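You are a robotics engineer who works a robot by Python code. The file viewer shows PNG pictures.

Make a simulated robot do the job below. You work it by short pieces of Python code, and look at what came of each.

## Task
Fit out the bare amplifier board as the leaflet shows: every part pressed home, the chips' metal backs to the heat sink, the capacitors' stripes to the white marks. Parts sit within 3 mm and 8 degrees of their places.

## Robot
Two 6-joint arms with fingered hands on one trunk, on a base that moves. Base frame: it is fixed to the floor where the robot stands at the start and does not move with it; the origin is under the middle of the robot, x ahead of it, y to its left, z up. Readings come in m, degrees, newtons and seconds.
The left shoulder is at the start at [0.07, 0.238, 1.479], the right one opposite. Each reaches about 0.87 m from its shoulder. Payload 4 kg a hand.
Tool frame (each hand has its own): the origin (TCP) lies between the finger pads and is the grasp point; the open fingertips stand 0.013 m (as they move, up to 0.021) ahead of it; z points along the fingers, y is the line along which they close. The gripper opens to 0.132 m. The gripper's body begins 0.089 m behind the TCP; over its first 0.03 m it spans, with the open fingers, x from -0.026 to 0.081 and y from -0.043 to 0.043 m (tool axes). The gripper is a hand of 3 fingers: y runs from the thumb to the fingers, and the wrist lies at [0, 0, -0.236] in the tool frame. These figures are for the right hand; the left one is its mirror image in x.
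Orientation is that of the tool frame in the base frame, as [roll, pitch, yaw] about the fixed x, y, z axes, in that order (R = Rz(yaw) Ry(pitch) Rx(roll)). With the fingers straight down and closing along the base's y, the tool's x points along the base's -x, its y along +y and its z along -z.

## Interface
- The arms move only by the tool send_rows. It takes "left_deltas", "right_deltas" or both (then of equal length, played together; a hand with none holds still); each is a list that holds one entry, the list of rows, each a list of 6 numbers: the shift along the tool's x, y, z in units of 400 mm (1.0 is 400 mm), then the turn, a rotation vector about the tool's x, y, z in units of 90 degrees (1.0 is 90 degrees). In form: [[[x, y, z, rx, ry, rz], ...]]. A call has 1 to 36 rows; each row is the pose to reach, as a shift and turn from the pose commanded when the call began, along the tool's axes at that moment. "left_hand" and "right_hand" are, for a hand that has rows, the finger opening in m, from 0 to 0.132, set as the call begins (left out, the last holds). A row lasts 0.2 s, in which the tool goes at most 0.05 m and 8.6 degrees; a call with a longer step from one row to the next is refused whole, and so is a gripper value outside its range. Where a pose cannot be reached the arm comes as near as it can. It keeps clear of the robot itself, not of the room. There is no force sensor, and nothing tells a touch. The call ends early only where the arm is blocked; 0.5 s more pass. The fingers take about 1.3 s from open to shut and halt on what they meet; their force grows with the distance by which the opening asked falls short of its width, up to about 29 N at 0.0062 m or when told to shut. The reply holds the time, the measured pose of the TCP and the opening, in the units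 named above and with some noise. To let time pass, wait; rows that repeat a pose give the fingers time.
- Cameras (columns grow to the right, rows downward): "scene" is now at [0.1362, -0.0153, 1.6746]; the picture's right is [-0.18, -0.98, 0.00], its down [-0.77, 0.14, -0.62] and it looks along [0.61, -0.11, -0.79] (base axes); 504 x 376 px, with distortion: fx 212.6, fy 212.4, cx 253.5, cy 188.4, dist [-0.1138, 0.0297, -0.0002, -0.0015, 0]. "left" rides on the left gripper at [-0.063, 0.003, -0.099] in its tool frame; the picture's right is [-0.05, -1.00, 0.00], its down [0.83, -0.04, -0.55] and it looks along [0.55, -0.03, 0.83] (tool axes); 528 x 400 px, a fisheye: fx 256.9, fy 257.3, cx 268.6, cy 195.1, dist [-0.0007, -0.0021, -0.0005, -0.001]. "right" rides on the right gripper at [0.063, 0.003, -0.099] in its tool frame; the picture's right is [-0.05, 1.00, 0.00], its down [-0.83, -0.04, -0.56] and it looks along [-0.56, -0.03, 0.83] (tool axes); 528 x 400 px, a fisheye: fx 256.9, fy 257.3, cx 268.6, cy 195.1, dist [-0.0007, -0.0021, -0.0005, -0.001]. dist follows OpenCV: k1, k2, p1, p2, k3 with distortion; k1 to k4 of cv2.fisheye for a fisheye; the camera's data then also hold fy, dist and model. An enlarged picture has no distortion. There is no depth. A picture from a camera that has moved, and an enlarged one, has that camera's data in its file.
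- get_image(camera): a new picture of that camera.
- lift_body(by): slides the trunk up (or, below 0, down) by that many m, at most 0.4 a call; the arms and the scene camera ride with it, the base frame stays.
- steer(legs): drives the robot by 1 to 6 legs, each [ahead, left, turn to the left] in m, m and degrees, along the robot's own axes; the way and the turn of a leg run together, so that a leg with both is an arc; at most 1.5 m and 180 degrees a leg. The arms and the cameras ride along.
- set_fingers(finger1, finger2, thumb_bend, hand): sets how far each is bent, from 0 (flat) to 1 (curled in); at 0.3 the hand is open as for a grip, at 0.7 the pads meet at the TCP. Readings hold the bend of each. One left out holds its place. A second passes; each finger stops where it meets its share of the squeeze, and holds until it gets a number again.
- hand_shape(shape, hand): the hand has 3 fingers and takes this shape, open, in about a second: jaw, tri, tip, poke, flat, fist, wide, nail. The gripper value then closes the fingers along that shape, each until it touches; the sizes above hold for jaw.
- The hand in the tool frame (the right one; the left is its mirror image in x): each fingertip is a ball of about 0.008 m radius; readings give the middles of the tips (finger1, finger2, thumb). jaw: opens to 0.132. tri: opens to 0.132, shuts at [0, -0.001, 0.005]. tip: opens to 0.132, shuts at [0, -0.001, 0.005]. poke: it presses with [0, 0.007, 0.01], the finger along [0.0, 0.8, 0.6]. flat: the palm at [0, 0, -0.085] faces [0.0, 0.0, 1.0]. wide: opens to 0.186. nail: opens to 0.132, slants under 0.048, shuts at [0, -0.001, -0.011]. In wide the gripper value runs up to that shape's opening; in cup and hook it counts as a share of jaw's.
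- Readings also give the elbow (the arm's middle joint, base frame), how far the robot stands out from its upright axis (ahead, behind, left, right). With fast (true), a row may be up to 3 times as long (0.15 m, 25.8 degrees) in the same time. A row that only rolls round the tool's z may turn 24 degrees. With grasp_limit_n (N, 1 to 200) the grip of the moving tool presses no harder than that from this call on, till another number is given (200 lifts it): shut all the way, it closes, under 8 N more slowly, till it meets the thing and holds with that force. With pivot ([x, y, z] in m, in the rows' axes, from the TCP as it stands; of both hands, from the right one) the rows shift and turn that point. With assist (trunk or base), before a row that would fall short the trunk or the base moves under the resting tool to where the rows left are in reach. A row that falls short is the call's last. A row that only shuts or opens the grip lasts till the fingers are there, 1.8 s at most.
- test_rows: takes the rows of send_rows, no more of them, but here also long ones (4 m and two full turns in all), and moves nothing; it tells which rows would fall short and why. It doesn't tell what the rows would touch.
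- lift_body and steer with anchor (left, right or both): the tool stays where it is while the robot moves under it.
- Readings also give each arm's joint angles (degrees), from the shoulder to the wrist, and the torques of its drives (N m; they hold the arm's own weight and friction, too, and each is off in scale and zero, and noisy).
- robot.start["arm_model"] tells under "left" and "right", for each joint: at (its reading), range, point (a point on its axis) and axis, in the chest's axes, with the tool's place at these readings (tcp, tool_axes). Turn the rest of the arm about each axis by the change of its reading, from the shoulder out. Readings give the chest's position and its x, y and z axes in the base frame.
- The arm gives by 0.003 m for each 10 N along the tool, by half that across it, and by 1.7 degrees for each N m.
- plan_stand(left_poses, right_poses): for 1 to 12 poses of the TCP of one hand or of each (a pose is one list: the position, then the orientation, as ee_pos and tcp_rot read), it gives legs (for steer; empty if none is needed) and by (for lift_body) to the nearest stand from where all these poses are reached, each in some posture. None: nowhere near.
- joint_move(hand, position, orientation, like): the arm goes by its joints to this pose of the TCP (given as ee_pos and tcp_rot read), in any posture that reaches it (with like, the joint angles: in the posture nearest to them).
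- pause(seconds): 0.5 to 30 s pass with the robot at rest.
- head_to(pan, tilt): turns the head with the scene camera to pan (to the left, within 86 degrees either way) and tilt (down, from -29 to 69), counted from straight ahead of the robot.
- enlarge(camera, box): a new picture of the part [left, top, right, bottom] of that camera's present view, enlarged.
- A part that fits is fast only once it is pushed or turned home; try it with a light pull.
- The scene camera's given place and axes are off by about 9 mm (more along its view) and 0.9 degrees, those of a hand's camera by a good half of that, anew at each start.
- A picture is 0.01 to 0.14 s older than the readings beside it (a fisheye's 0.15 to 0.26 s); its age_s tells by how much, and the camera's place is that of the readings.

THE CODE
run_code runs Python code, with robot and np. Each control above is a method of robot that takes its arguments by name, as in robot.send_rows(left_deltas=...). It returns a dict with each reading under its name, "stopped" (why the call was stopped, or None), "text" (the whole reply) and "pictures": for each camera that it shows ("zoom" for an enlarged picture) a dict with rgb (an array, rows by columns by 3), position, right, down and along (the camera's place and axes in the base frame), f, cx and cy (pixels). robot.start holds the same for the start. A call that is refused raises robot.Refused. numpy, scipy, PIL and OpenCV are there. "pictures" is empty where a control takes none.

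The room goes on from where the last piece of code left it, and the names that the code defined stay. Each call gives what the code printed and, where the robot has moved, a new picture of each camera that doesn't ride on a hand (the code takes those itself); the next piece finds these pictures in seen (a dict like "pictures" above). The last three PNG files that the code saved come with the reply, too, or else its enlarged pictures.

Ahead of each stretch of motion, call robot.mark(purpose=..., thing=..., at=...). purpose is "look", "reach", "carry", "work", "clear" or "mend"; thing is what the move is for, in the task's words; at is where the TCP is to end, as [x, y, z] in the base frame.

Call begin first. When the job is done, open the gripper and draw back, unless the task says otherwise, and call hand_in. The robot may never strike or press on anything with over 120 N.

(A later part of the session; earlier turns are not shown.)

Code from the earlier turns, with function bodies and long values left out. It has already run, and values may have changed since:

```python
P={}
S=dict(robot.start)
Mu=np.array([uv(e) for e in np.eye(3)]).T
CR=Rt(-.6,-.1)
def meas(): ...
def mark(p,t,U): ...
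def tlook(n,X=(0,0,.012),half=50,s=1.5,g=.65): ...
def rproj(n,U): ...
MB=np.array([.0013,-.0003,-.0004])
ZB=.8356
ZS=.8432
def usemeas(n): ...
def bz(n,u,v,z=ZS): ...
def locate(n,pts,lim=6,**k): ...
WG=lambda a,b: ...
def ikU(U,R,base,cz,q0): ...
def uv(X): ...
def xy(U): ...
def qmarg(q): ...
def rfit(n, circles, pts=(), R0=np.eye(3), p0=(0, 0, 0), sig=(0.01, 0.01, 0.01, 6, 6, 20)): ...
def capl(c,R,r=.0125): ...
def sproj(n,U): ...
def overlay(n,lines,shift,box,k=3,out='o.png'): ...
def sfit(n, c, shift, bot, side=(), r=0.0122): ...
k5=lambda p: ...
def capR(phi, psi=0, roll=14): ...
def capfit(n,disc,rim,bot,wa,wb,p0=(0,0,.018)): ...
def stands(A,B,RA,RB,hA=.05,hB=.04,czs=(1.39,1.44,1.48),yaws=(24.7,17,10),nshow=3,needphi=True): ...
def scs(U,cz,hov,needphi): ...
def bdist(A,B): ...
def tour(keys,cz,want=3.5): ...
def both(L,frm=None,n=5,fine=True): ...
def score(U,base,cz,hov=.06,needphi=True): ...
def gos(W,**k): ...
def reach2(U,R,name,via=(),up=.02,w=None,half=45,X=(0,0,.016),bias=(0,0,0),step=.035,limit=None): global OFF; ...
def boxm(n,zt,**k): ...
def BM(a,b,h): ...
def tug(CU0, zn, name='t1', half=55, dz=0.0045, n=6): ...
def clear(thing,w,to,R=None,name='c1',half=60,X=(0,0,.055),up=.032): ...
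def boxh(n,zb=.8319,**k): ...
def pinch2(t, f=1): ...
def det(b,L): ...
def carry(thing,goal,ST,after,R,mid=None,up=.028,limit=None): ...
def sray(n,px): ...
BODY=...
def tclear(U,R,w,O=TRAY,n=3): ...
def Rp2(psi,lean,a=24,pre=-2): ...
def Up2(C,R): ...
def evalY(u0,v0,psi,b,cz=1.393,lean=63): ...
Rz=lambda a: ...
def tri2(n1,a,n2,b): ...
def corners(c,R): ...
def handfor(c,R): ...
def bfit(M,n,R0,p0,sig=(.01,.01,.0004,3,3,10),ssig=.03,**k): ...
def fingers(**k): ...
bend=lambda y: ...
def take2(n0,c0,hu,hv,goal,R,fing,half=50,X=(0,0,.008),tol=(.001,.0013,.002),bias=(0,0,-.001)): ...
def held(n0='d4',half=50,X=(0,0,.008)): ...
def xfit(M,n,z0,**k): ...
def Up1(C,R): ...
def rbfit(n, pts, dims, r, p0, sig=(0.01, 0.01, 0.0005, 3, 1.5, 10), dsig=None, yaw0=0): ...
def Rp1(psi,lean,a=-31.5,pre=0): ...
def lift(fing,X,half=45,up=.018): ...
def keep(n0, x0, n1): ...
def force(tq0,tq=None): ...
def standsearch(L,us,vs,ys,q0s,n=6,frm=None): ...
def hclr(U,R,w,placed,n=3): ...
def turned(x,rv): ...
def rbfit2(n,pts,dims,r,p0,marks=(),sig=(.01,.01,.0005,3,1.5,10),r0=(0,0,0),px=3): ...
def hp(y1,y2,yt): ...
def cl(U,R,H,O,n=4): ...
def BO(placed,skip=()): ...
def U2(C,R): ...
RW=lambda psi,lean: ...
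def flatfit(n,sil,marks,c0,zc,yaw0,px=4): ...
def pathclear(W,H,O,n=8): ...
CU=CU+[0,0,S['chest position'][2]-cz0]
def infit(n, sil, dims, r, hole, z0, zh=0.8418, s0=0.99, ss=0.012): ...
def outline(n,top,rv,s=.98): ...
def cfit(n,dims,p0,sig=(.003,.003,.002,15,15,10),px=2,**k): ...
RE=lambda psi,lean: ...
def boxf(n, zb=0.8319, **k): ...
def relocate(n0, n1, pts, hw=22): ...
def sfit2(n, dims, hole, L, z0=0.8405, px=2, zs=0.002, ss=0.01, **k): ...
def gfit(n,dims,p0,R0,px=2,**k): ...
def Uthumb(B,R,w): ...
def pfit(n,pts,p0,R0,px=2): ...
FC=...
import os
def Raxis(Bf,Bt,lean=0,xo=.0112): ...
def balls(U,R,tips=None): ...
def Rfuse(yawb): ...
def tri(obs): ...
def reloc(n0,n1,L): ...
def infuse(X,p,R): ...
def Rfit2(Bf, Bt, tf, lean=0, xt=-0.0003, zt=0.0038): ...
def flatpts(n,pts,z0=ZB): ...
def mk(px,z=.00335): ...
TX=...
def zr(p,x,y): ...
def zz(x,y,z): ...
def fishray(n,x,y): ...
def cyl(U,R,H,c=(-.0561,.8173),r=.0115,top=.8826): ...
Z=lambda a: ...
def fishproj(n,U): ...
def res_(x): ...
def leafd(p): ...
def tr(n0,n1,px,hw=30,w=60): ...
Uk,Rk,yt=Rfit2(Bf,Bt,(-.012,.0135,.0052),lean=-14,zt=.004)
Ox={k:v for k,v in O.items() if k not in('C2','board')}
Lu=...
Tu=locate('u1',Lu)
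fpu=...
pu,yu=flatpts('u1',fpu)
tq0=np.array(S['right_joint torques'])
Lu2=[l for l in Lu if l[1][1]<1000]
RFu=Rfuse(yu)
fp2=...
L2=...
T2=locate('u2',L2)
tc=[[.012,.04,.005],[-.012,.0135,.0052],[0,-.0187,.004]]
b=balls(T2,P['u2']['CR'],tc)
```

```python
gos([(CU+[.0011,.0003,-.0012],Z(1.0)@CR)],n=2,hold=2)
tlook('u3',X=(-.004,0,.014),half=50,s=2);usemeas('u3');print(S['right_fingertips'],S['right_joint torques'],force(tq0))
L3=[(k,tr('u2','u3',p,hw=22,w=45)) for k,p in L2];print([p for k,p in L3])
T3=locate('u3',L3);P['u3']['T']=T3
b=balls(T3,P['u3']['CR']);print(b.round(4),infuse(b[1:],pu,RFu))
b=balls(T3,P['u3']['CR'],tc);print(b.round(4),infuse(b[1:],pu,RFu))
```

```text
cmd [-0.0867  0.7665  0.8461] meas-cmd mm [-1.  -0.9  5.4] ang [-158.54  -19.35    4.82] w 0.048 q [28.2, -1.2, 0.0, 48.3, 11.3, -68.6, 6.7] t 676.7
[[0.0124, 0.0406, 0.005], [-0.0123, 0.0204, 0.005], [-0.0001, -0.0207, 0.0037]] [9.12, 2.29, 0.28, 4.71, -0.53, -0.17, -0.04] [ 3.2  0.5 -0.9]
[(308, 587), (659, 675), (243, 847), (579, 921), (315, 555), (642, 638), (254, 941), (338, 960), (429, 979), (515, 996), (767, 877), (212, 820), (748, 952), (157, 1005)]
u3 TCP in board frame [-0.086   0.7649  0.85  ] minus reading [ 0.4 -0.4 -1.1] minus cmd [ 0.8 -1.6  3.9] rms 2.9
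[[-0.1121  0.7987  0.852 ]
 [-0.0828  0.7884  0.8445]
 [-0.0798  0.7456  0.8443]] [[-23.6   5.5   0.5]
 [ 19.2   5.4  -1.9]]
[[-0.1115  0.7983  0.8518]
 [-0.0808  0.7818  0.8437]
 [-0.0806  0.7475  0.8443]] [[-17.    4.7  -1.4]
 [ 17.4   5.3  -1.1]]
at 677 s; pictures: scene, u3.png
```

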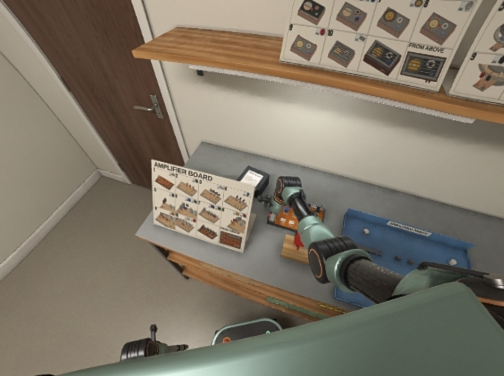

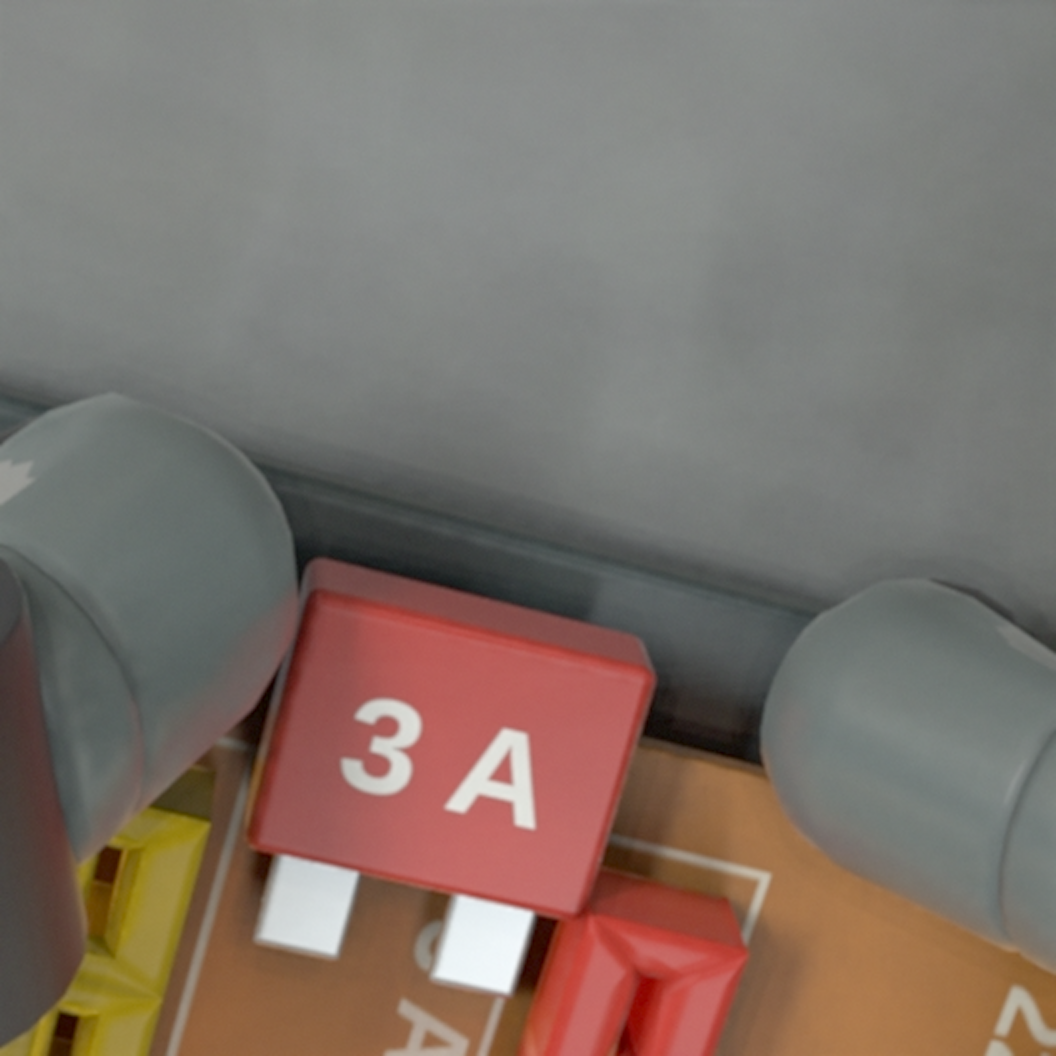

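```python
gos([CU+[-.0005,0,.0002]],n=1,hold=1);print(force(tq0))
fingers(finger2=.687,thumb_bend=.655)
tlook('u4',X=(-.004,0,.014),half=50,s=2);usemeas('u4');print(S['right_fingertips'],S['right_joint torques'],force(tq0))
```

```text
cmd [-0.0872  0.7665  0.8463] meas-cmd mm [ 0.4 -2.2  6. ] ang [-158.54  -19.37    4.84] w 0.0462 q [27.8, -1.2, 0.0, 48.9, 11.3, -68.9, 6.8] t 677.5
[ 3.1  1.1 -1.8]
tips [[0.0124, 0.0406, 0.005], [-0.0117, 0.012, 0.0042], [0.0, -0.0182, 0.0037]] [0.5, 0.68, 0.63] w 0.0455 t 678.9
[[0.0124, 0.0406, 0.005], [-0.0117, 0.012, 0.0042], [0.0, -0.0182, 0.0037]] [8.78, 1.98, 0.24, 4.69, -0.19, -0.7, -0.01] [ 4.4 -1.9  1.7]
at 679 s; pictures: scene, u4.png
```

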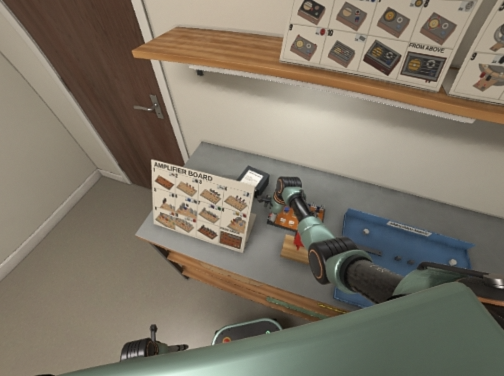

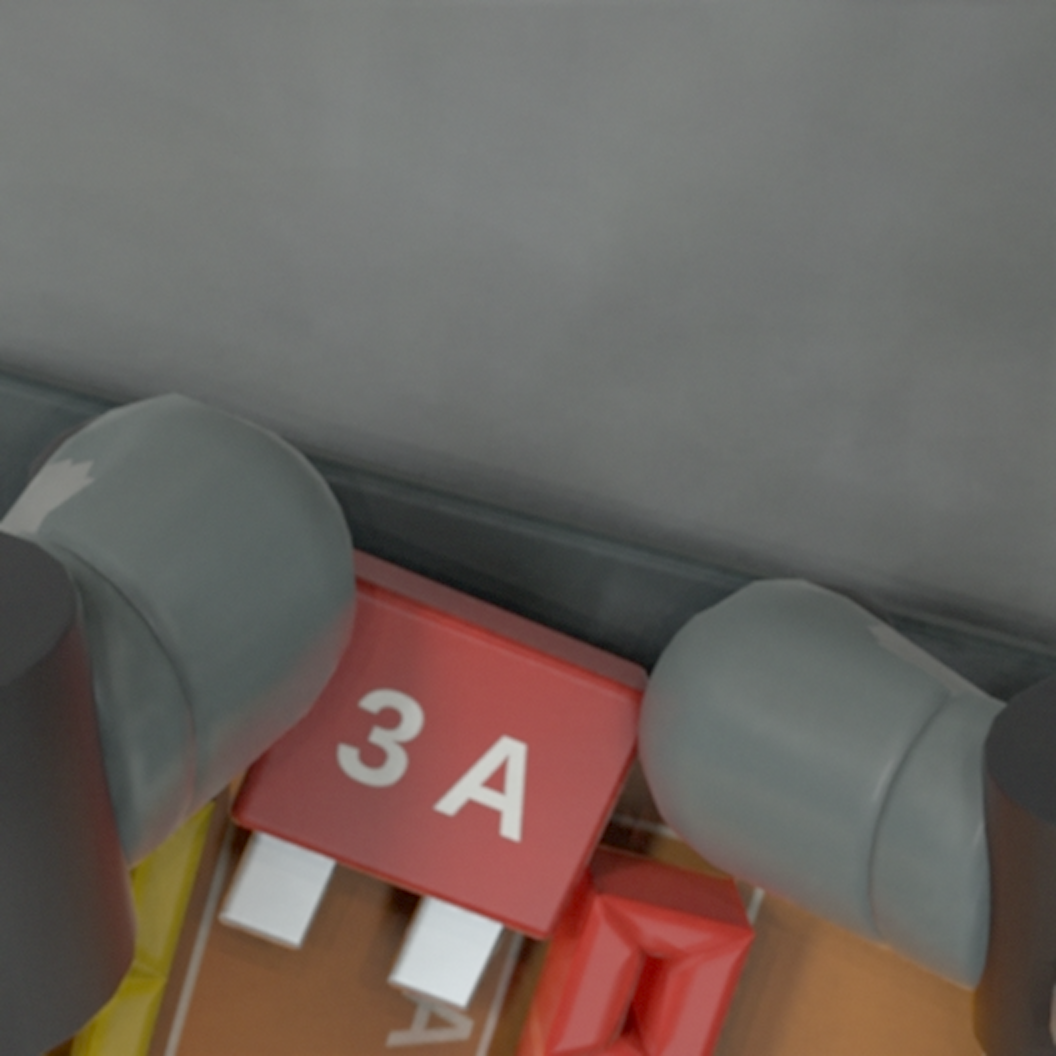

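```python
tlook('u4',X=(-.004,0,.014),half=50,s=2);usemeas('u4')
L4=[((-.0683,.7534,ZS),(213,805)),((-.0684,.7836,ZS),(754,936)),((-.0578,.7535,ZS),(160,988)),((-.0684,.7836,ZB),(737,880))]
T4=locate('u4',L4);P['u4']['T']=T4
fp4=[(FC['fb'],(655,692)),(FC['lb'],(229,822)),(FC['mb'],(545,940)),(FC['ff'],(645,668)),(FC['Ro'],(220,918)),(FC['Ri'],(297,948)),(FC['Li'],(388,981)),(FC['Lo'],(464,1009))]
p4,R4=pfit('u4',fp4,pu,RFu);flatpts('u4',fp4)
b=balls(T4,P['u4']['CR']);print(b.round(4),infuse(b[1:],p4,R4),rproj('u4',b[1:]-T4).round(0))
```

```text
u4 TCP in board frame [-0.0846  0.7649  0.8494] minus reading [ 0.2 -0.4 -1. ] minus cmd [ 2.6 -1.6  3.1] rms 3.8
u4 rms px 3.9 top [-0.0799  0.7655  0.8366]
 width [-0.11 -0.99 -0.03] thick [-0.06 -0.02  1.  ] up [-0.99  0.11 -0.06]
u4 top [-0.0805  0.7652] blade yaw -5.8 res mm [0.6 0.2 0.3 0.3 0.5 0.2 0.3 0.4]
[[-0.111   0.7984  0.8514]
 [-0.0791  0.7803  0.8439]
 [-0.0793  0.748   0.8439]] [[-15.    7.    0.3]
 [ 17.2   7.6  -3. ]] [[765. 750.]
 [160. 584.]]
at 679 s; pictures: u4.png
```

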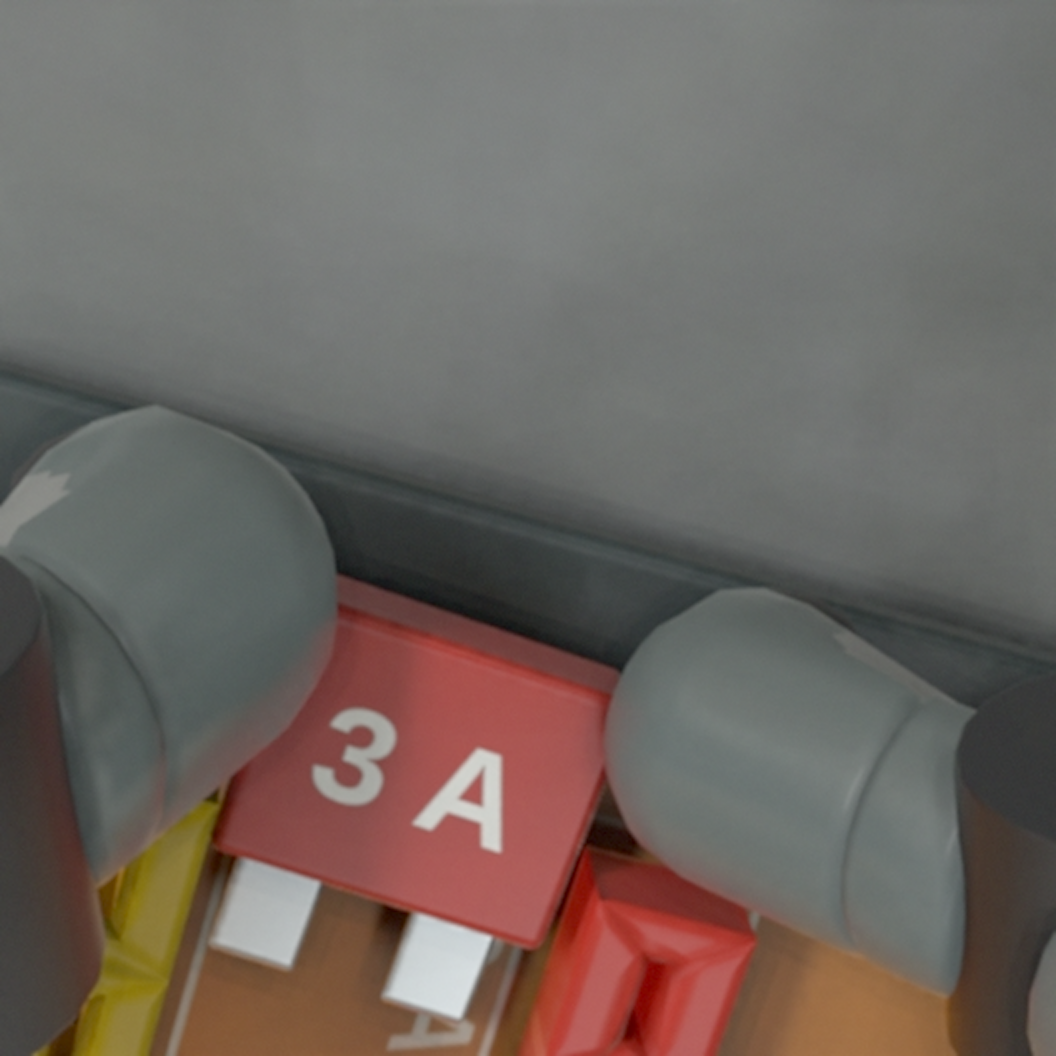

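```python
L4=[((-.0683,.7534,ZS),(217,803)),((-.0684,.7836,ZS),(758,937)),((-.0578,.7535,ZS),(164,987)),((-.0684,.7745,ZS),(598,899)),((-.0684,.7745,ZB),(590,852))]
T4=locate('u4',L4);P['u4']['T']=T4
fp4=[(FC['lb'],(212,846)),(FC['mb'],(541,951)),(FC['ff'],(622,674)),(FC['Ro'],(208,945)),(FC['Ri'],(290,969)),(FC['Li'],(383,997)),(FC['Lo'],(465,1020)),(TX[0],(502,853)),(TX[1],(413,828)),(TX[2],(488,750))]
p4,R4=pfit('u4',fp4,pu,RFu);p4f,y4f=flatpts('u4',fp4)
for tips in (S['right_fingertips'],[[.012,.04,.005],[-.0117,.0103,.0045],[0,-.0192,.003]]):
    b=balls(T4,P['u4']['CR'],tips);print(b.round(4),infuse(b[1:],p4,R4),infuse(b[1:],p4f,Rfuse(y4f)),rproj('u4',b[1:]-T4).round(0))
```

```text
u4 TCP in board frame [-0.0847  0.7646  0.8495] minus reading [ 0.1 -0.6 -0.8] minus cmd [ 2.5 -1.9  3.2] rms 3.1
u4 rms px 3.0 top [-0.0788  0.7639  0.838 ]
 width [-0.04 -1.   -0.04] thick [ 0.02 -0.04  1.  ] up [-1.    0.04  0.02]
u4 top [-0.0793  0.7639] blade yaw -3.0 res mm [0.4 0.1 0.1 0.3 0.2 0.3 0.2 0.3 0.4 0.5]
[[-0.1111  0.7982  0.8516]
 [-0.0792  0.7801  0.8441]
 [-0.0794  0.7477  0.8441]] [[-16.3   5.5   1.3]
 [ 16.    6.8   0. ]] [[-16.2   5.2   0.8]
 [ 16.2   5.1  -0.8]] [[765. 750.]
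 [160. 584.]]
[[-0.1106  0.7978  0.8514]
 [-0.0787  0.7785  0.8437]
 [-0.0789  0.7468  0.8447]] [[-14.8   5.1   0.7]
 [ 16.9   7.4  -0.5]] [[-14.6   4.7   0.2]
 [ 17.1   5.7  -1.3]] [[733. 748.]
 [139. 592.]]
at 679 s; pictures: none, as the robot has not moved
```

```python
gos([CU+[-.0008,0,.004],CU+[-.0005,0,.012]],n=8,hold=2,blend=.002)
tlook('u5',X=(-.004,0,.014),half=50,s=2);usemeas('u5');print(S['right_fingertips'],S['right_bend'],force(tq0))
```

```text
cmd [-0.0877  0.7665  0.8583] meas-cmd mm [ 0.8 -1.3  3.9] ang [-158.02  -18.98    4.8 ] w 0.0443 q [27.1, -1.2, 0.0, 52.1, 11.0, -71.5, 6.8] t 681.3
[[0.0124, 0.0406, 0.005], [-0.0118, 0.0115, 0.0055], [-0.0003, -0.0169, 0.0043]] [0.5, 0.68, 0.65] [ 0.1  0.4 -0.1]
at 681 s; pictures: scene, u5.png
```

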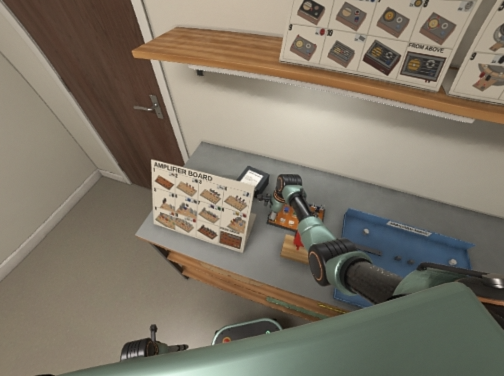

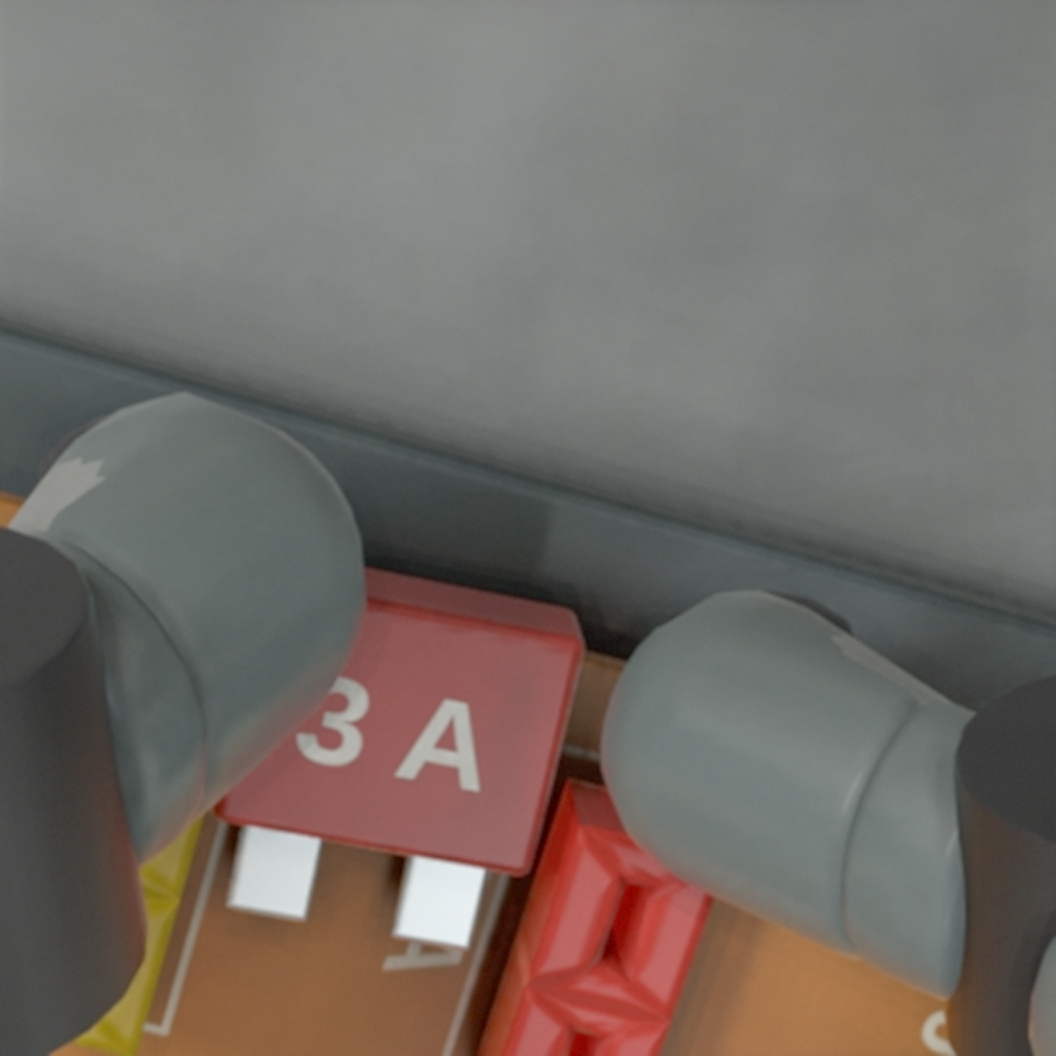

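```python
for k,p in P.items():
    c=p.get('S',{}).get('clock',0)
    if 470<c<616 and os.path.exists(k+'.png'): print(k,c,p['S']['right_fingertips'],p['S']['right_bend'],round(p['f']))
```

```text
c1 475.6 [[0.0119, 0.0147, 0.0046], [-0.0118, 0.0154, 0.0047], [-0.0005, -0.0161, 0.0039]] [0.66, 0.66, 0.65] 1134
c2 554.3 [[0.0115, 0.0236, 0.0051], [-0.0122, 0.023, 0.0045], [0.0, -0.0244, 0.0043]] [0.61, 0.61, 0.61] 1034
c3 589.8 [[0.0121, 0.0135, 0.0054], [-0.013, 0.0131, 0.0051], [0.0004, -0.0141, 0.0043]] [0.67, 0.67, 0.67] 1034
d4 612.7 [[0.012, 0.0217, 0.0046], [-0.012, 0.0111, 0.0041], [-0.0002, -0.0155, 0.0043]] [0.62, 0.68, 0.66] 1301
m0 492.8 [[0.0114, 0.0113, 0.0052], [-0.0118, 0.0154, 0.0047], [0.0009, -0.0108, 0.0046]] [0.68, 0.66, 0.69] 257
m1 492.8 [[0.0114, 0.0113, 0.0052], [-0.0118, 0.0154, 0.0047], [0.0009, -0.0108, 0.0046]] [0.68, 0.66, 0.69] 990
m2 498.5 [[0.0126, 0.0121, 0.0054], [-0.0115, 0.0179, 0.005], [-0.0003, -0.0187, 0.0039]] [0.68, 0.64, 0.64] 1168
m3 500.3 [[0.0126, 0.0121, 0.0054], [-0.0113, 0.0173, 0.0049], [0.0, -0.0182, 0.003]] [0.68, 0.65, 0.63] 1175
m4 501.6 [[0.0126, 0.0121, 0.0054], [-0.0116, 0.0064, 0.0035], [0.0002, -0.0224, 0.002]] [0.68, 0.71, 0.6] 1175
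m5 503.1 [[0.0126, 0.0121, 0.0054], [-0.0114, 0.0083, 0.0049], [0.0, -0.0073, 0.0014]] [0.68, 0.7, 0.68] 1175
m6 504.9 [[0.0123, 0.013, 0.0057], [-0.0123, 0.0177, 0.005], [0.0, -0.0189, 0.0043]] [0.67, 0.64, 0.64] 1168
m7 507.4 [[0.0114, 0.012, 0.0046], [-0.0123, 0.0177, 0.005], [0.0, -0.0189, 0.0043]] [0.68, 0.64, 0.64] 1175
m8 508.6 [[0.0114, 0.012, 0.0046], [-0.012, 0.0152, 0.0063], [0.0, -0.015, 0.0038]] [0.68, 0.66, 0.67] 1175
m9 509.6 [[0.0114, 0.012, 0.0046], [-0.0121, 0.0159, 0.0053], [-0.0007, -0.0137, 0.0034]] [0.68, 0.65, 0.67] 1175
m10 510.9 [[0.0114, 0.012, 0.0046], [-0.0121, 0.0159, 0.0053], [-0.0007, -0.0137, 0.0034]] [0.68, 0.65, 0.67] 1175
m11 516.7 [[0.0114, 0.012, 0.0046], [-0.0121, 0.0159, 0.0053], [-0.0007, -0.0137, 0.0034]] [0.68, 0.65, 0.67] 1168
m12 518.2 [[0.0114, 0.012, 0.0046], [-0.0121, 0.0159, 0.0053], [-0.0007, -0.0137, 0.0034]] [0.68, 0.65, 0.67] 1175
m13 519.4 [[0.012, 0.0198, 0.005], [-0.0122, 0.0203, 0.0051], [0.0007, -0.02, 0.0037]] [0.63, 0.63, 0.63] 1175
m14 523.3 [[0.012, 0.0198, 0.005], [-0.0122, 0.0203, 0.0051], [0.0002, -0.0211, 0.0043]] [0.63, 0.63, 0.63] 1175
m15 524.7 [[0.012, 0.0198, 0.005], [-0.0122, 0.0203, 0.0051], [0.0002, -0.0211, 0.0043]] [0.63, 0.63, 0.63] 1175
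m16 527.4 [[0.012, 0.0198, 0.005], [-0.0121, 0.0162, 0.0056], [-0.0001, -0.0147, 0.0035]] [0.63, 0.65, 0.67] 1175
m17 532.7 [[0.012, 0.0198, 0.005], [-0.0121, 0.0162, 0.0056], [0.0003, -0.0132, 0.0029]] [0.63, 0.65, 0.67] 1168
n1 481.1 [[0.0119, 0.0147, 0.0046], [-0.0118, 0.0154, 0.0047], [-0.0005, -0.0161, 0.0039]] [0.66, 0.66, 0.65] 1446
n2 482.6 [[0.0119, 0.0147, 0.0046], [-0.0118, 0.0154, 0.0047], [-0.0005, -0.0161, 0.0039]] [0.66, 0.66, 0.65] 1456
n3 485.9 [[0.0119, 0.0085, 0.0044], [-0.0118, 0.0154, 0.0047], [0.0003, -0.008, 0.0033]] [0.69, 0.66, 0.7] 1456
n4 490.2 [[0.012, 0.0098, 0.0062], [-0.0118, 0.0154, 0.0047], [0.0003, -0.0065, 0.0019]] [0.68, 0.66, 0.7] 1293
n5 491.5 [[0.0127, 0.016, 0.0075], [-0.0118, 0.0154, 0.0047], [-0.0006, -0.0015, -0.0007]] [0.64, 0.66, 0.72] 1293
n6 491.5 [[0.0127, 0.016, 0.0075], [-0.0118, 0.0154, 0.0047], [-0.0006, -0.0015, -0.0007]] [0.64, 0.66, 0.72] 1293
n7 492.8 [[0.0114, 0.0113, 0.0052], [-0.0118, 0.0154, 0.0047], [0.0009, -0.0108, 0.0046]] [0.68, 0.66, 0.69] 1293
n9 472.2 [[0.0119, 0.0072, 0.004], [-0.0118, 0.0154, 0.0047], [-0.0001, -0.0068, 0.0032]] [0.71, 0.66, 0.71] 1450
n10 473.4 [[0.012, 0.0073, 0.0037], [-0.0118, 0.0154, 0.0047], [0.0008, -0.0072, 0.0041]] [0.7, 0.66, 0.71] 1450
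m18 534.2 [[0.012, 0.0198, 0.005], [-0.0121, 0.0162, 0.0056], [0.0003, -0.0132, 0.0029]] [0.63, 0.65, 0.67] 1168
m19 535.1 [[0.012, 0.0198, 0.005], [-0.0121, 0.0162, 0.0056], [0.0003, -0.0132, 0.0029]] [0.63, 0.65, 0.67] 1639
m20 536.4 [[0.012, 0.0198, 0.005], [-0.0121, 0.0162, 0.0056], [0.0003, -0.0132, 0.0029]] [0.63, 0.65, 0.67] 1639
m21 539.0 [[0.012, 0.0198, 0.005], [-0.0115, 0.0149, 0.0056], [-0.0004, -0.0133, 0.0027]] [0.63, 0.66, 0.67] 1639
m22 541.7 [[0.012, 0.0198, 0.005], [-0.0116, 0.0173, 0.0047], [-0.0003, -0.0191, 0.0036]] [0.63, 0.65, 0.65] 1440
m23 541.7 [[0.012, 0.0198, 0.005], [-0.0116, 0.0173, 0.0047], [-0.0003, -0.0191, 0.0036]] [0.63, 0.65, 0.65] 1970
m24 544.6 [[0.0122, 0.0019, 0.0032], [-0.0122, 0.0008, 0.0035], [0.0002, 0.0006, 0.002]] [0.73, 0.73, 0.7] 1440
m25 550.5 [[0.0122, 0.0019, 0.0032], [-0.0122, 0.0008, 0.0035], [-0.0001, 0.0017, 0.0012]] [0.73, 0.73, 0.71] 1446
o1 560.6 [[0.0122, 0.0167, 0.0055], [-0.0124, 0.0174, 0.0052], [-0.0005, -0.0182, 0.0048]] [0.65, 0.65, 0.64] 1293
o2 562.4 [[0.0122, 0.0167, 0.0055], [-0.0124, 0.0174, 0.0052], [-0.0005, -0.0182, 0.0048]] [0.65, 0.65, 0.64] 1301
o3 565.6 [[0.0119, 0.0078, 0.005], [-0.0123, 0.0081, 0.0052], [0.0, -0.0099, 0.0029]] [0.7, 0.7, 0.68] 1301
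o4 573.0 [[0.0119, 0.0078, 0.005], [-0.0123, 0.0081, 0.0052], [0.0002, -0.0102, 0.0031]] [0.7, 0.7, 0.68] 1171
o5 574.3 [[0.0119, 0.0078, 0.005], [-0.0123, 0.0081, 0.0052], [0.0002, -0.0102, 0.0031]] [0.7, 0.7, 0.68] 1171
o6 576.4 [[0.0121, 0.008, 0.004], [-0.0123, 0.0081, 0.0052], [0.0002, -0.0102, 0.0031]] [0.7, 0.7, 0.68] 1171
o7 578.3 [[0.0123, 0.0081, 0.005], [-0.0123, 0.0081, 0.0052], [0.0002, -0.0102, 0.0031]] [0.7, 0.7, 0.68] 1171
o8 581.8 [[0.0118, 0.0085, 0.0036], [-0.0123, 0.0082, 0.0045], [0.0002, -0.0102, 0.0031]] [0.7, 0.71, 0.68] 1171
o9 584.0 [[0.0121, 0.0074, 0.0048], [-0.0124, 0.0084, 0.0049], [0.0002, -0.0102, 0.0031]] [0.7, 0.7, 0.68] 1171
o10 585.4 [[0.0121, 0.0074, 0.0048], [-0.0124, 0.0084, 0.0049], [0.0002, -0.0102, 0.0031]] [0.7, 0.7, 0.68] 1171
q1 596.3 [[0.0124, 0.0213, 0.005], [-0.0125, 0.0209, 0.0046], [0.0002, -0.0219, 0.0039]] [0.62, 0.62, 0.62] 1293
q2 597.8 [[0.0124, 0.0213, 0.005], [-0.0125, 0.0209, 0.0046], [0.0002, -0.0219, 0.0039]] [0.62, 0.62, 0.62] 1301
q3 600.9 [[0.0124, 0.0213, 0.005], [-0.0126, 0.0139, 0.007], [0.0003, -0.016, 0.0043]] [0.62, 0.66, 0.66] 1301
q4 605.6 [[0.0124, 0.0213, 0.005], [-0.0126, 0.0139, 0.007], [0.0003, -0.016, 0.0043]] [0.62, 0.66, 0.66] 1168
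q5 607.1 [[0.0124, 0.0213, 0.005], [-0.0126, 0.0139, 0.007], [0.0003, -0.016, 0.0043]] [0.62, 0.66, 0.66] 1168
q6 609.6 [[0.0118, 0.0218, 0.0039], [-0.0118, 0.0133, 0.0048], [-0.0003, -0.016, 0.005]] [0.62, 0.67, 0.66] 1168
q7 609.6 [[0.0118, 0.0218, 0.0039], [-0.0118, 0.0133, 0.0048], [-0.0003, -0.016, 0.005]] [0.62, 0.67, 0.66] 1970
q8 611.0 [[0.0121, 0.0226, 0.0053], [-0.0115, 0.0119, 0.0051], [-0.0004, -0.0158, 0.0057]] [0.61, 0.67, 0.67] 1168
q9 611.0 [[0.0121, 0.0226, 0.0053], [-0.0115, 0.0119, 0.0051], [-0.0004, -0.0158, 0.0057]] [0.61, 0.67, 0.67] 1970
q10 612.7 [[0.012, 0.0217, 0.0046], [-0.012, 0.0111, 0.0041], [-0.0002, -0.0155, 0.0043]] [0.62, 0.68, 0.66] 1301
q11 612.7 [[0.012, 0.0217, 0.0046], [-0.012, 0.0111, 0.0041], [-0.0002, -0.0155, 0.0043]] [0.62, 0.68, 0.66] 1171
q12 613.5 [[0.012, 0.0217, 0.0046], [-0.0122, 0.0127, 0.0051], [0.0003, -0.0165, 0.0036]] [0.62, 0.67, 0.66] 1064
q13 615.4 [[0.012, 0.0217, 0.0046], [-0.0117, 0.0224, 0.0043], [-0.0002, -0.023, 0.003]] [0.61, 0.62, 0.62] 1053
at 681 s; pictures: none, as the robot has not moved
```

View /workdir/runs/start0/q3.png

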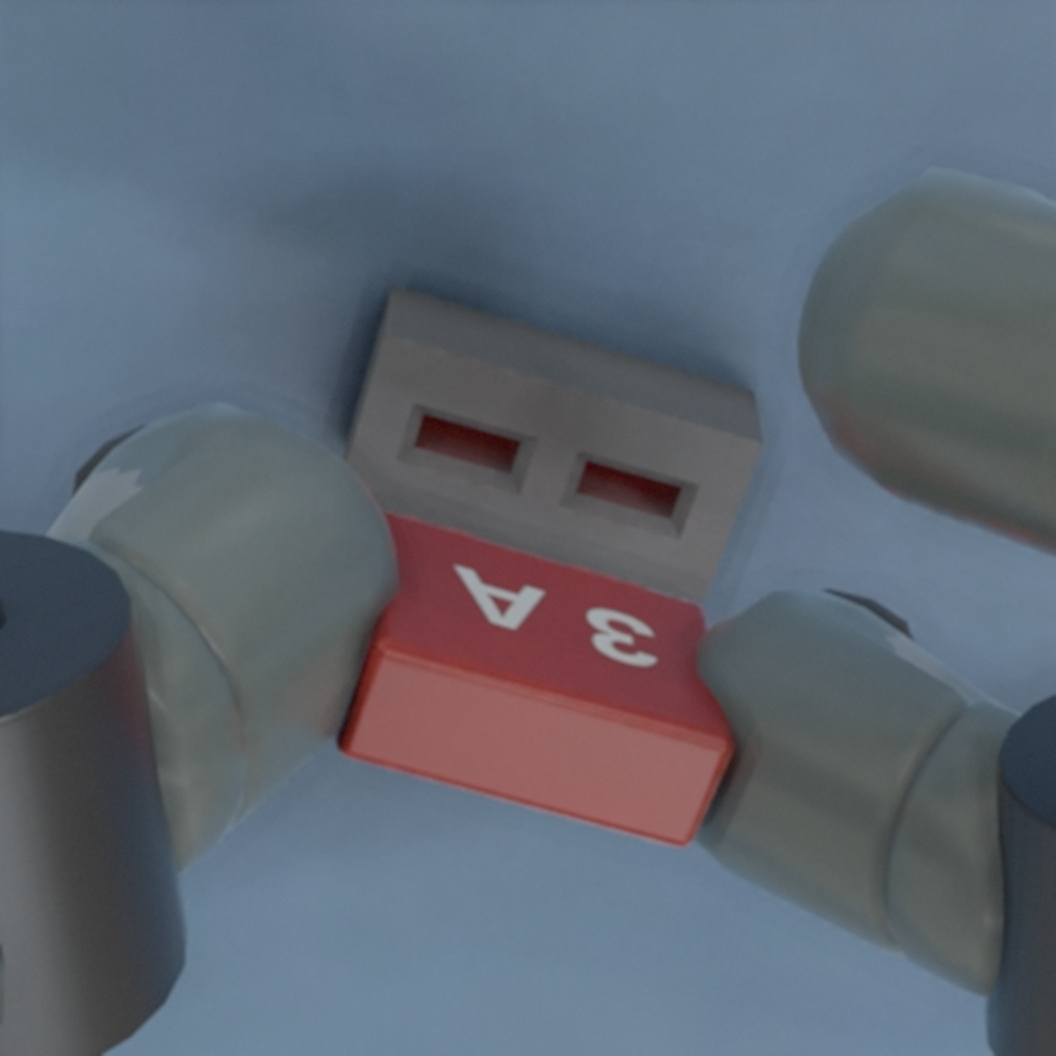

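View /workdir/runs/start0/m9.png

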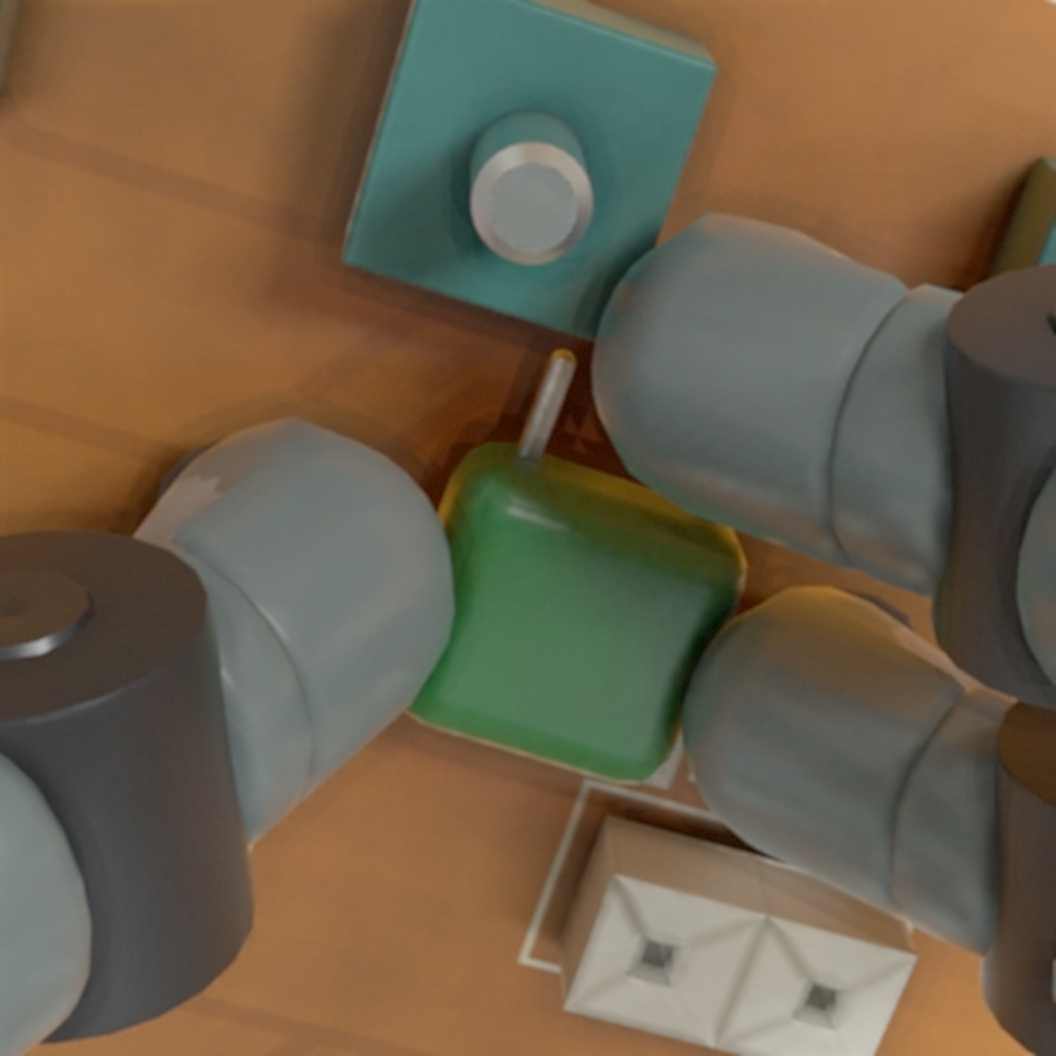

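View /workdir/runs/start0/m11.png

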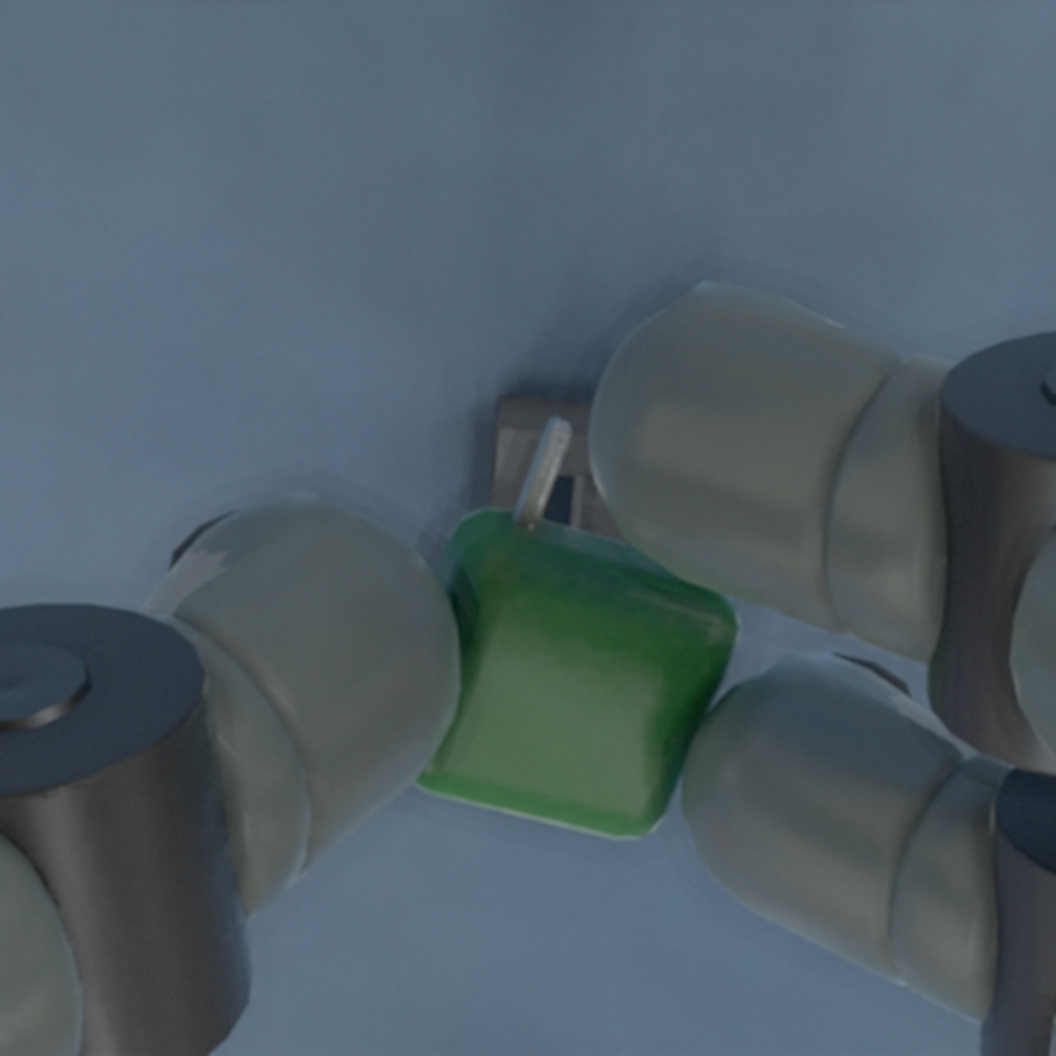

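```python
L5=[((-.0454,.7552,ZB),(163,1030)),((-.0684,.7745,ZS),(577,826)),((-.0684,.7745,ZB),(571,781)),((-.0578,.7745,ZS),(531,987)),((-.0578,.7836,ZS),(673,1016)),((-.0578,.7535,ZS),(174,910))]
T5=locate('u5',L5);P['u5']['T']=T5;print(meas()[0]+MB)
fp5=[(FC['fb'],(587,639)),(FC['lb'],(216,819)),(FC['mb'],(527,879)),(FC['ff'],(578,607)),(FC['Ro'],(227,906)),(FC['Ri'],(307,921)),(FC['Li'],(393,935)),(FC['Lo'],(470,949))]
p5,y5=flatpts('u5',fp5)
OFF=(T5+meas()[0]+MB+[.0005,-.0005,0])/2-CU;print(OFF)
Bd=np.r_[p5[0]+.0105,p5[1]+.0005,.8423+.0094];tf=np.array([-.0122,.0204,.005]);Ud=Bd-Mu@CR@tf;print(Bd,Ud,Ud-T5)
print(cl(Ud,CR,np.vstack([hp(.0406,.0204,-.0204),BODY]),Ox,5),cyl(Ud,CR,np.vstack([hp(.0406,.0204,-.0204),BODY])))
```

```text
u5 TCP in board frame [-0.0851  0.7644  0.8615] minus reading [ 0.5 -0.5 -0.3] minus cmd [ 2.6 -2.1  3.2] rms 4.6
[-0.0857  0.7649  0.8618]
u5 top [-0.0781  0.7624] blade yaw 4.4 res mm [0.3 0.1 0.3 0.2 0.2 0.1 0.1 0.3]
[ 0.0026 -0.0021  0.0033]
[-0.0676  0.7629  0.8517] [-0.0703  0.7393  0.8571] [ 0.0148 -0.0251 -0.0044]
A1:5.1#42 A3:7.0#42 leafB:12.5#81 red:29.3#84 O1:33.6#42 16.3
at 681 s; pictures: none, as the robot has not moved
```

```python
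mark('mend','red fuse',Ud)
fingers(finger2=.635,thumb_bend=.635)
gos([Ud-OFF+[0,0,.005],Ud-OFF+[0,0,-.0002]],n=7,hold=2,blend=.003)
tlook('v1',X=(-.012,.016,.014),half=50,s=2);usemeas('v1');print(S['right_fingertips'],force(tq0),meas()[0]+MB)
```

```text
tips [[0.0124, 0.0406, 0.005], [-0.0126, 0.0192, 0.0047], [0.0006, -0.0212, 0.004]] [0.5, 0.63, 0.63] w 0.0476 t 682.2
cmd [-0.0729  0.7414  0.8536] meas-cmd mm [-0.2 -0.5  5.4] ang [-158.01  -18.97    4.93] w 0.0476 q [20.6, -1.4, 0.0, 61.1, 10.6, -74.0, 7.2] t 684.3
[[0.0124, 0.0406, 0.005], [-0.0126, 0.0192, 0.0047], [0.0006, -0.0212, 0.004]] [-0.4 -1.1 -0.9] [-0.0719  0.7407  0.8585]
at 685 s; pictures: scene, v1.png
```

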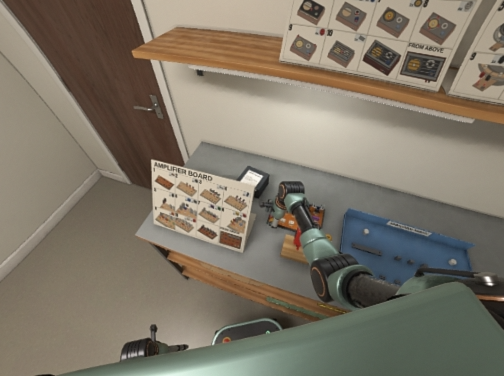

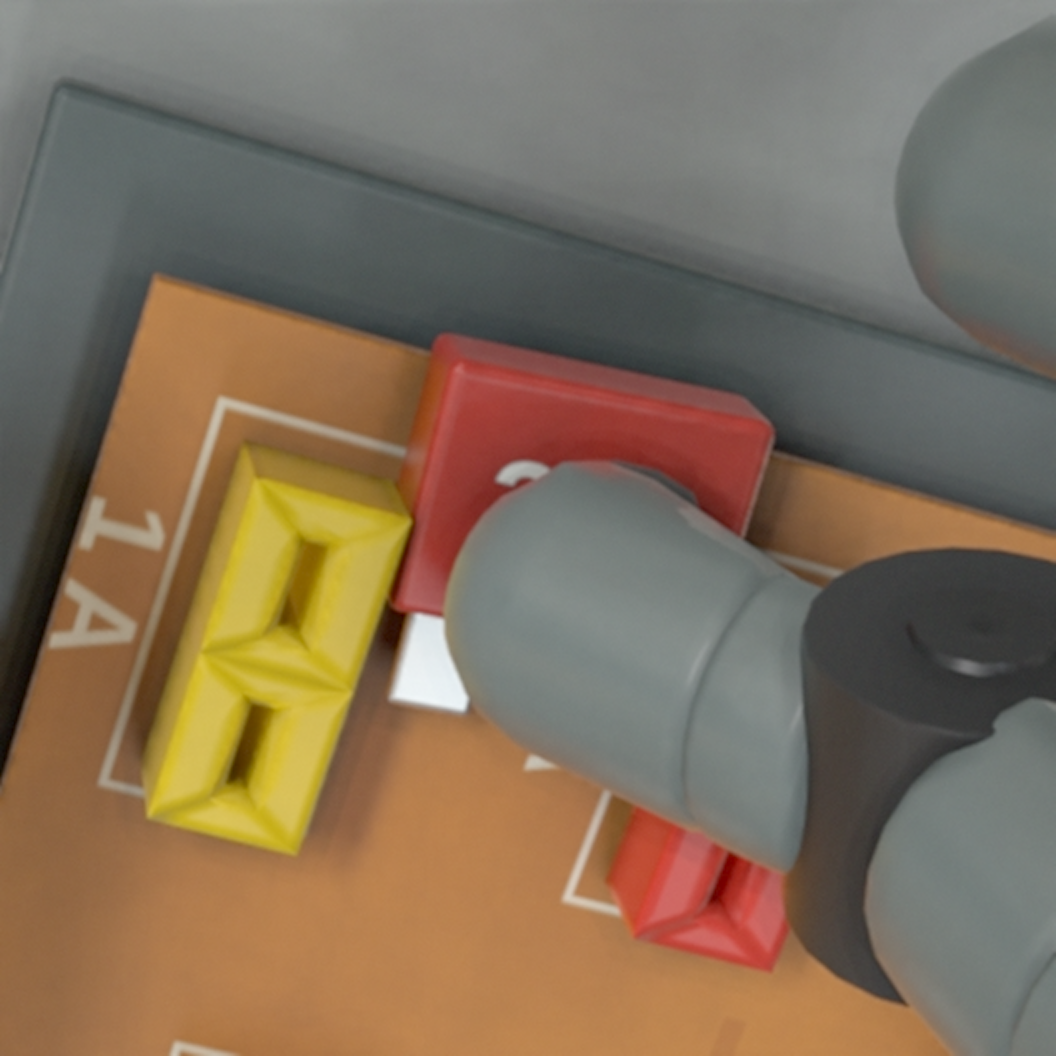

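```python
Lv=[((-.0701,.7421,ZB),(221,401)),((-.0455,.7423,ZB),(103,784)),((-.0455,.7726,ZB),(567,900)),((-.0683,.7534,ZS),(413,520)),((-.0683,.7443,ZS),(259,476)),((-.0472,.7535,ZS),(297,856)),((-.0472,.7443,ZS),(147,819)),((-.0473,.7837,ZS),(773,972)),((-.0473,.7745,ZS),(636,936)),((-.0293,.752,ZB),(176,1044))]
Tv=locate('v1',Lv);P['v1']['T']=Tv
fpv=[(FC['nb'],(453,362)),(FC['fb'],(777,424)),(FC['lb'],(390,608)),(FC['nf'],(439,333)),(FC['Ro'],(389,702))]
pv,yv=flatpts('v1',fpv);print(balls(Tv,P['v1']['CR']).round(4),bz('v1',155,274,z=ZB),bz('v1',1050,529,z=ZB))
gos([(CU+[-.0042,.0014,-.0003])],n=4,hold=2)
tlook('v2',X=(-.012,.016,.014),half=50,s=2);usemeas('v2');print(S['right_fingertips'],force(tq0))
T2,L2=reloc('v1','v2',[l for l in Lv if l[1][1]<900 and l[1]!=(413,520)])
fp2=[(k,tr('v1','v2',p,hw=20,w=90)) for k,p in fpv];print([p for k,p in fp2]);flatpts('v2',fp2)
```

```text
v1 TCP in board frame [-0.0712  0.7394  0.8585] minus reading [ 0.7 -1.2 -0.1] minus cmd [ 1.7 -2.   4.9] rms 1.7
v1 top [-0.0782  0.7622] blade yaw 5.3 res mm [0.1 0.1 0.3 0.2 0.2]
[[-0.0976  0.773   0.8605]
 [-0.0675  0.762   0.8532]
 [-0.0654  0.7195  0.8526]] [-0.0761  0.7365] [-0.0765  0.7927]
cmd [-0.0771  0.7428  0.8533] meas-cmd mm [ 0.6 -0.7  5. ] ang [-158.03  -19.06    5.17] w 0.0476 q [21.3, -1.7, 0.0, 60.1, 10.2, -73.4, 7.4] t 686.6
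[[0.0124, 0.0406, 0.005], [-0.0116, 0.0196, 0.0053], [0.0006, -0.0212, 0.004]] [ 0.6 -2.6 -1.6]
5 marks [(np.int64(183), np.int64(467)), (np.int64(67), np.int64(845)), (np.int64(220), np.int64(545)), (np.int64(258), np.int64(919)), (np.int64(110), np.int64(883))]
v2 TCP in board frame [-0.0753  0.7405  0.8577] minus reading [-0.1 -1.3 -0.2] minus cmd [ 1.8 -2.4  4.4] rms 1.8
[(449, 391), (773, 451), (344, 693), (435, 362), (388, 729)]
v2 top [-0.0801  0.7631] blade yaw 5.8 res mm [0.8 0.8 3.5 1.  0.8]
at 687 s; pictures: scene, v2.png
```

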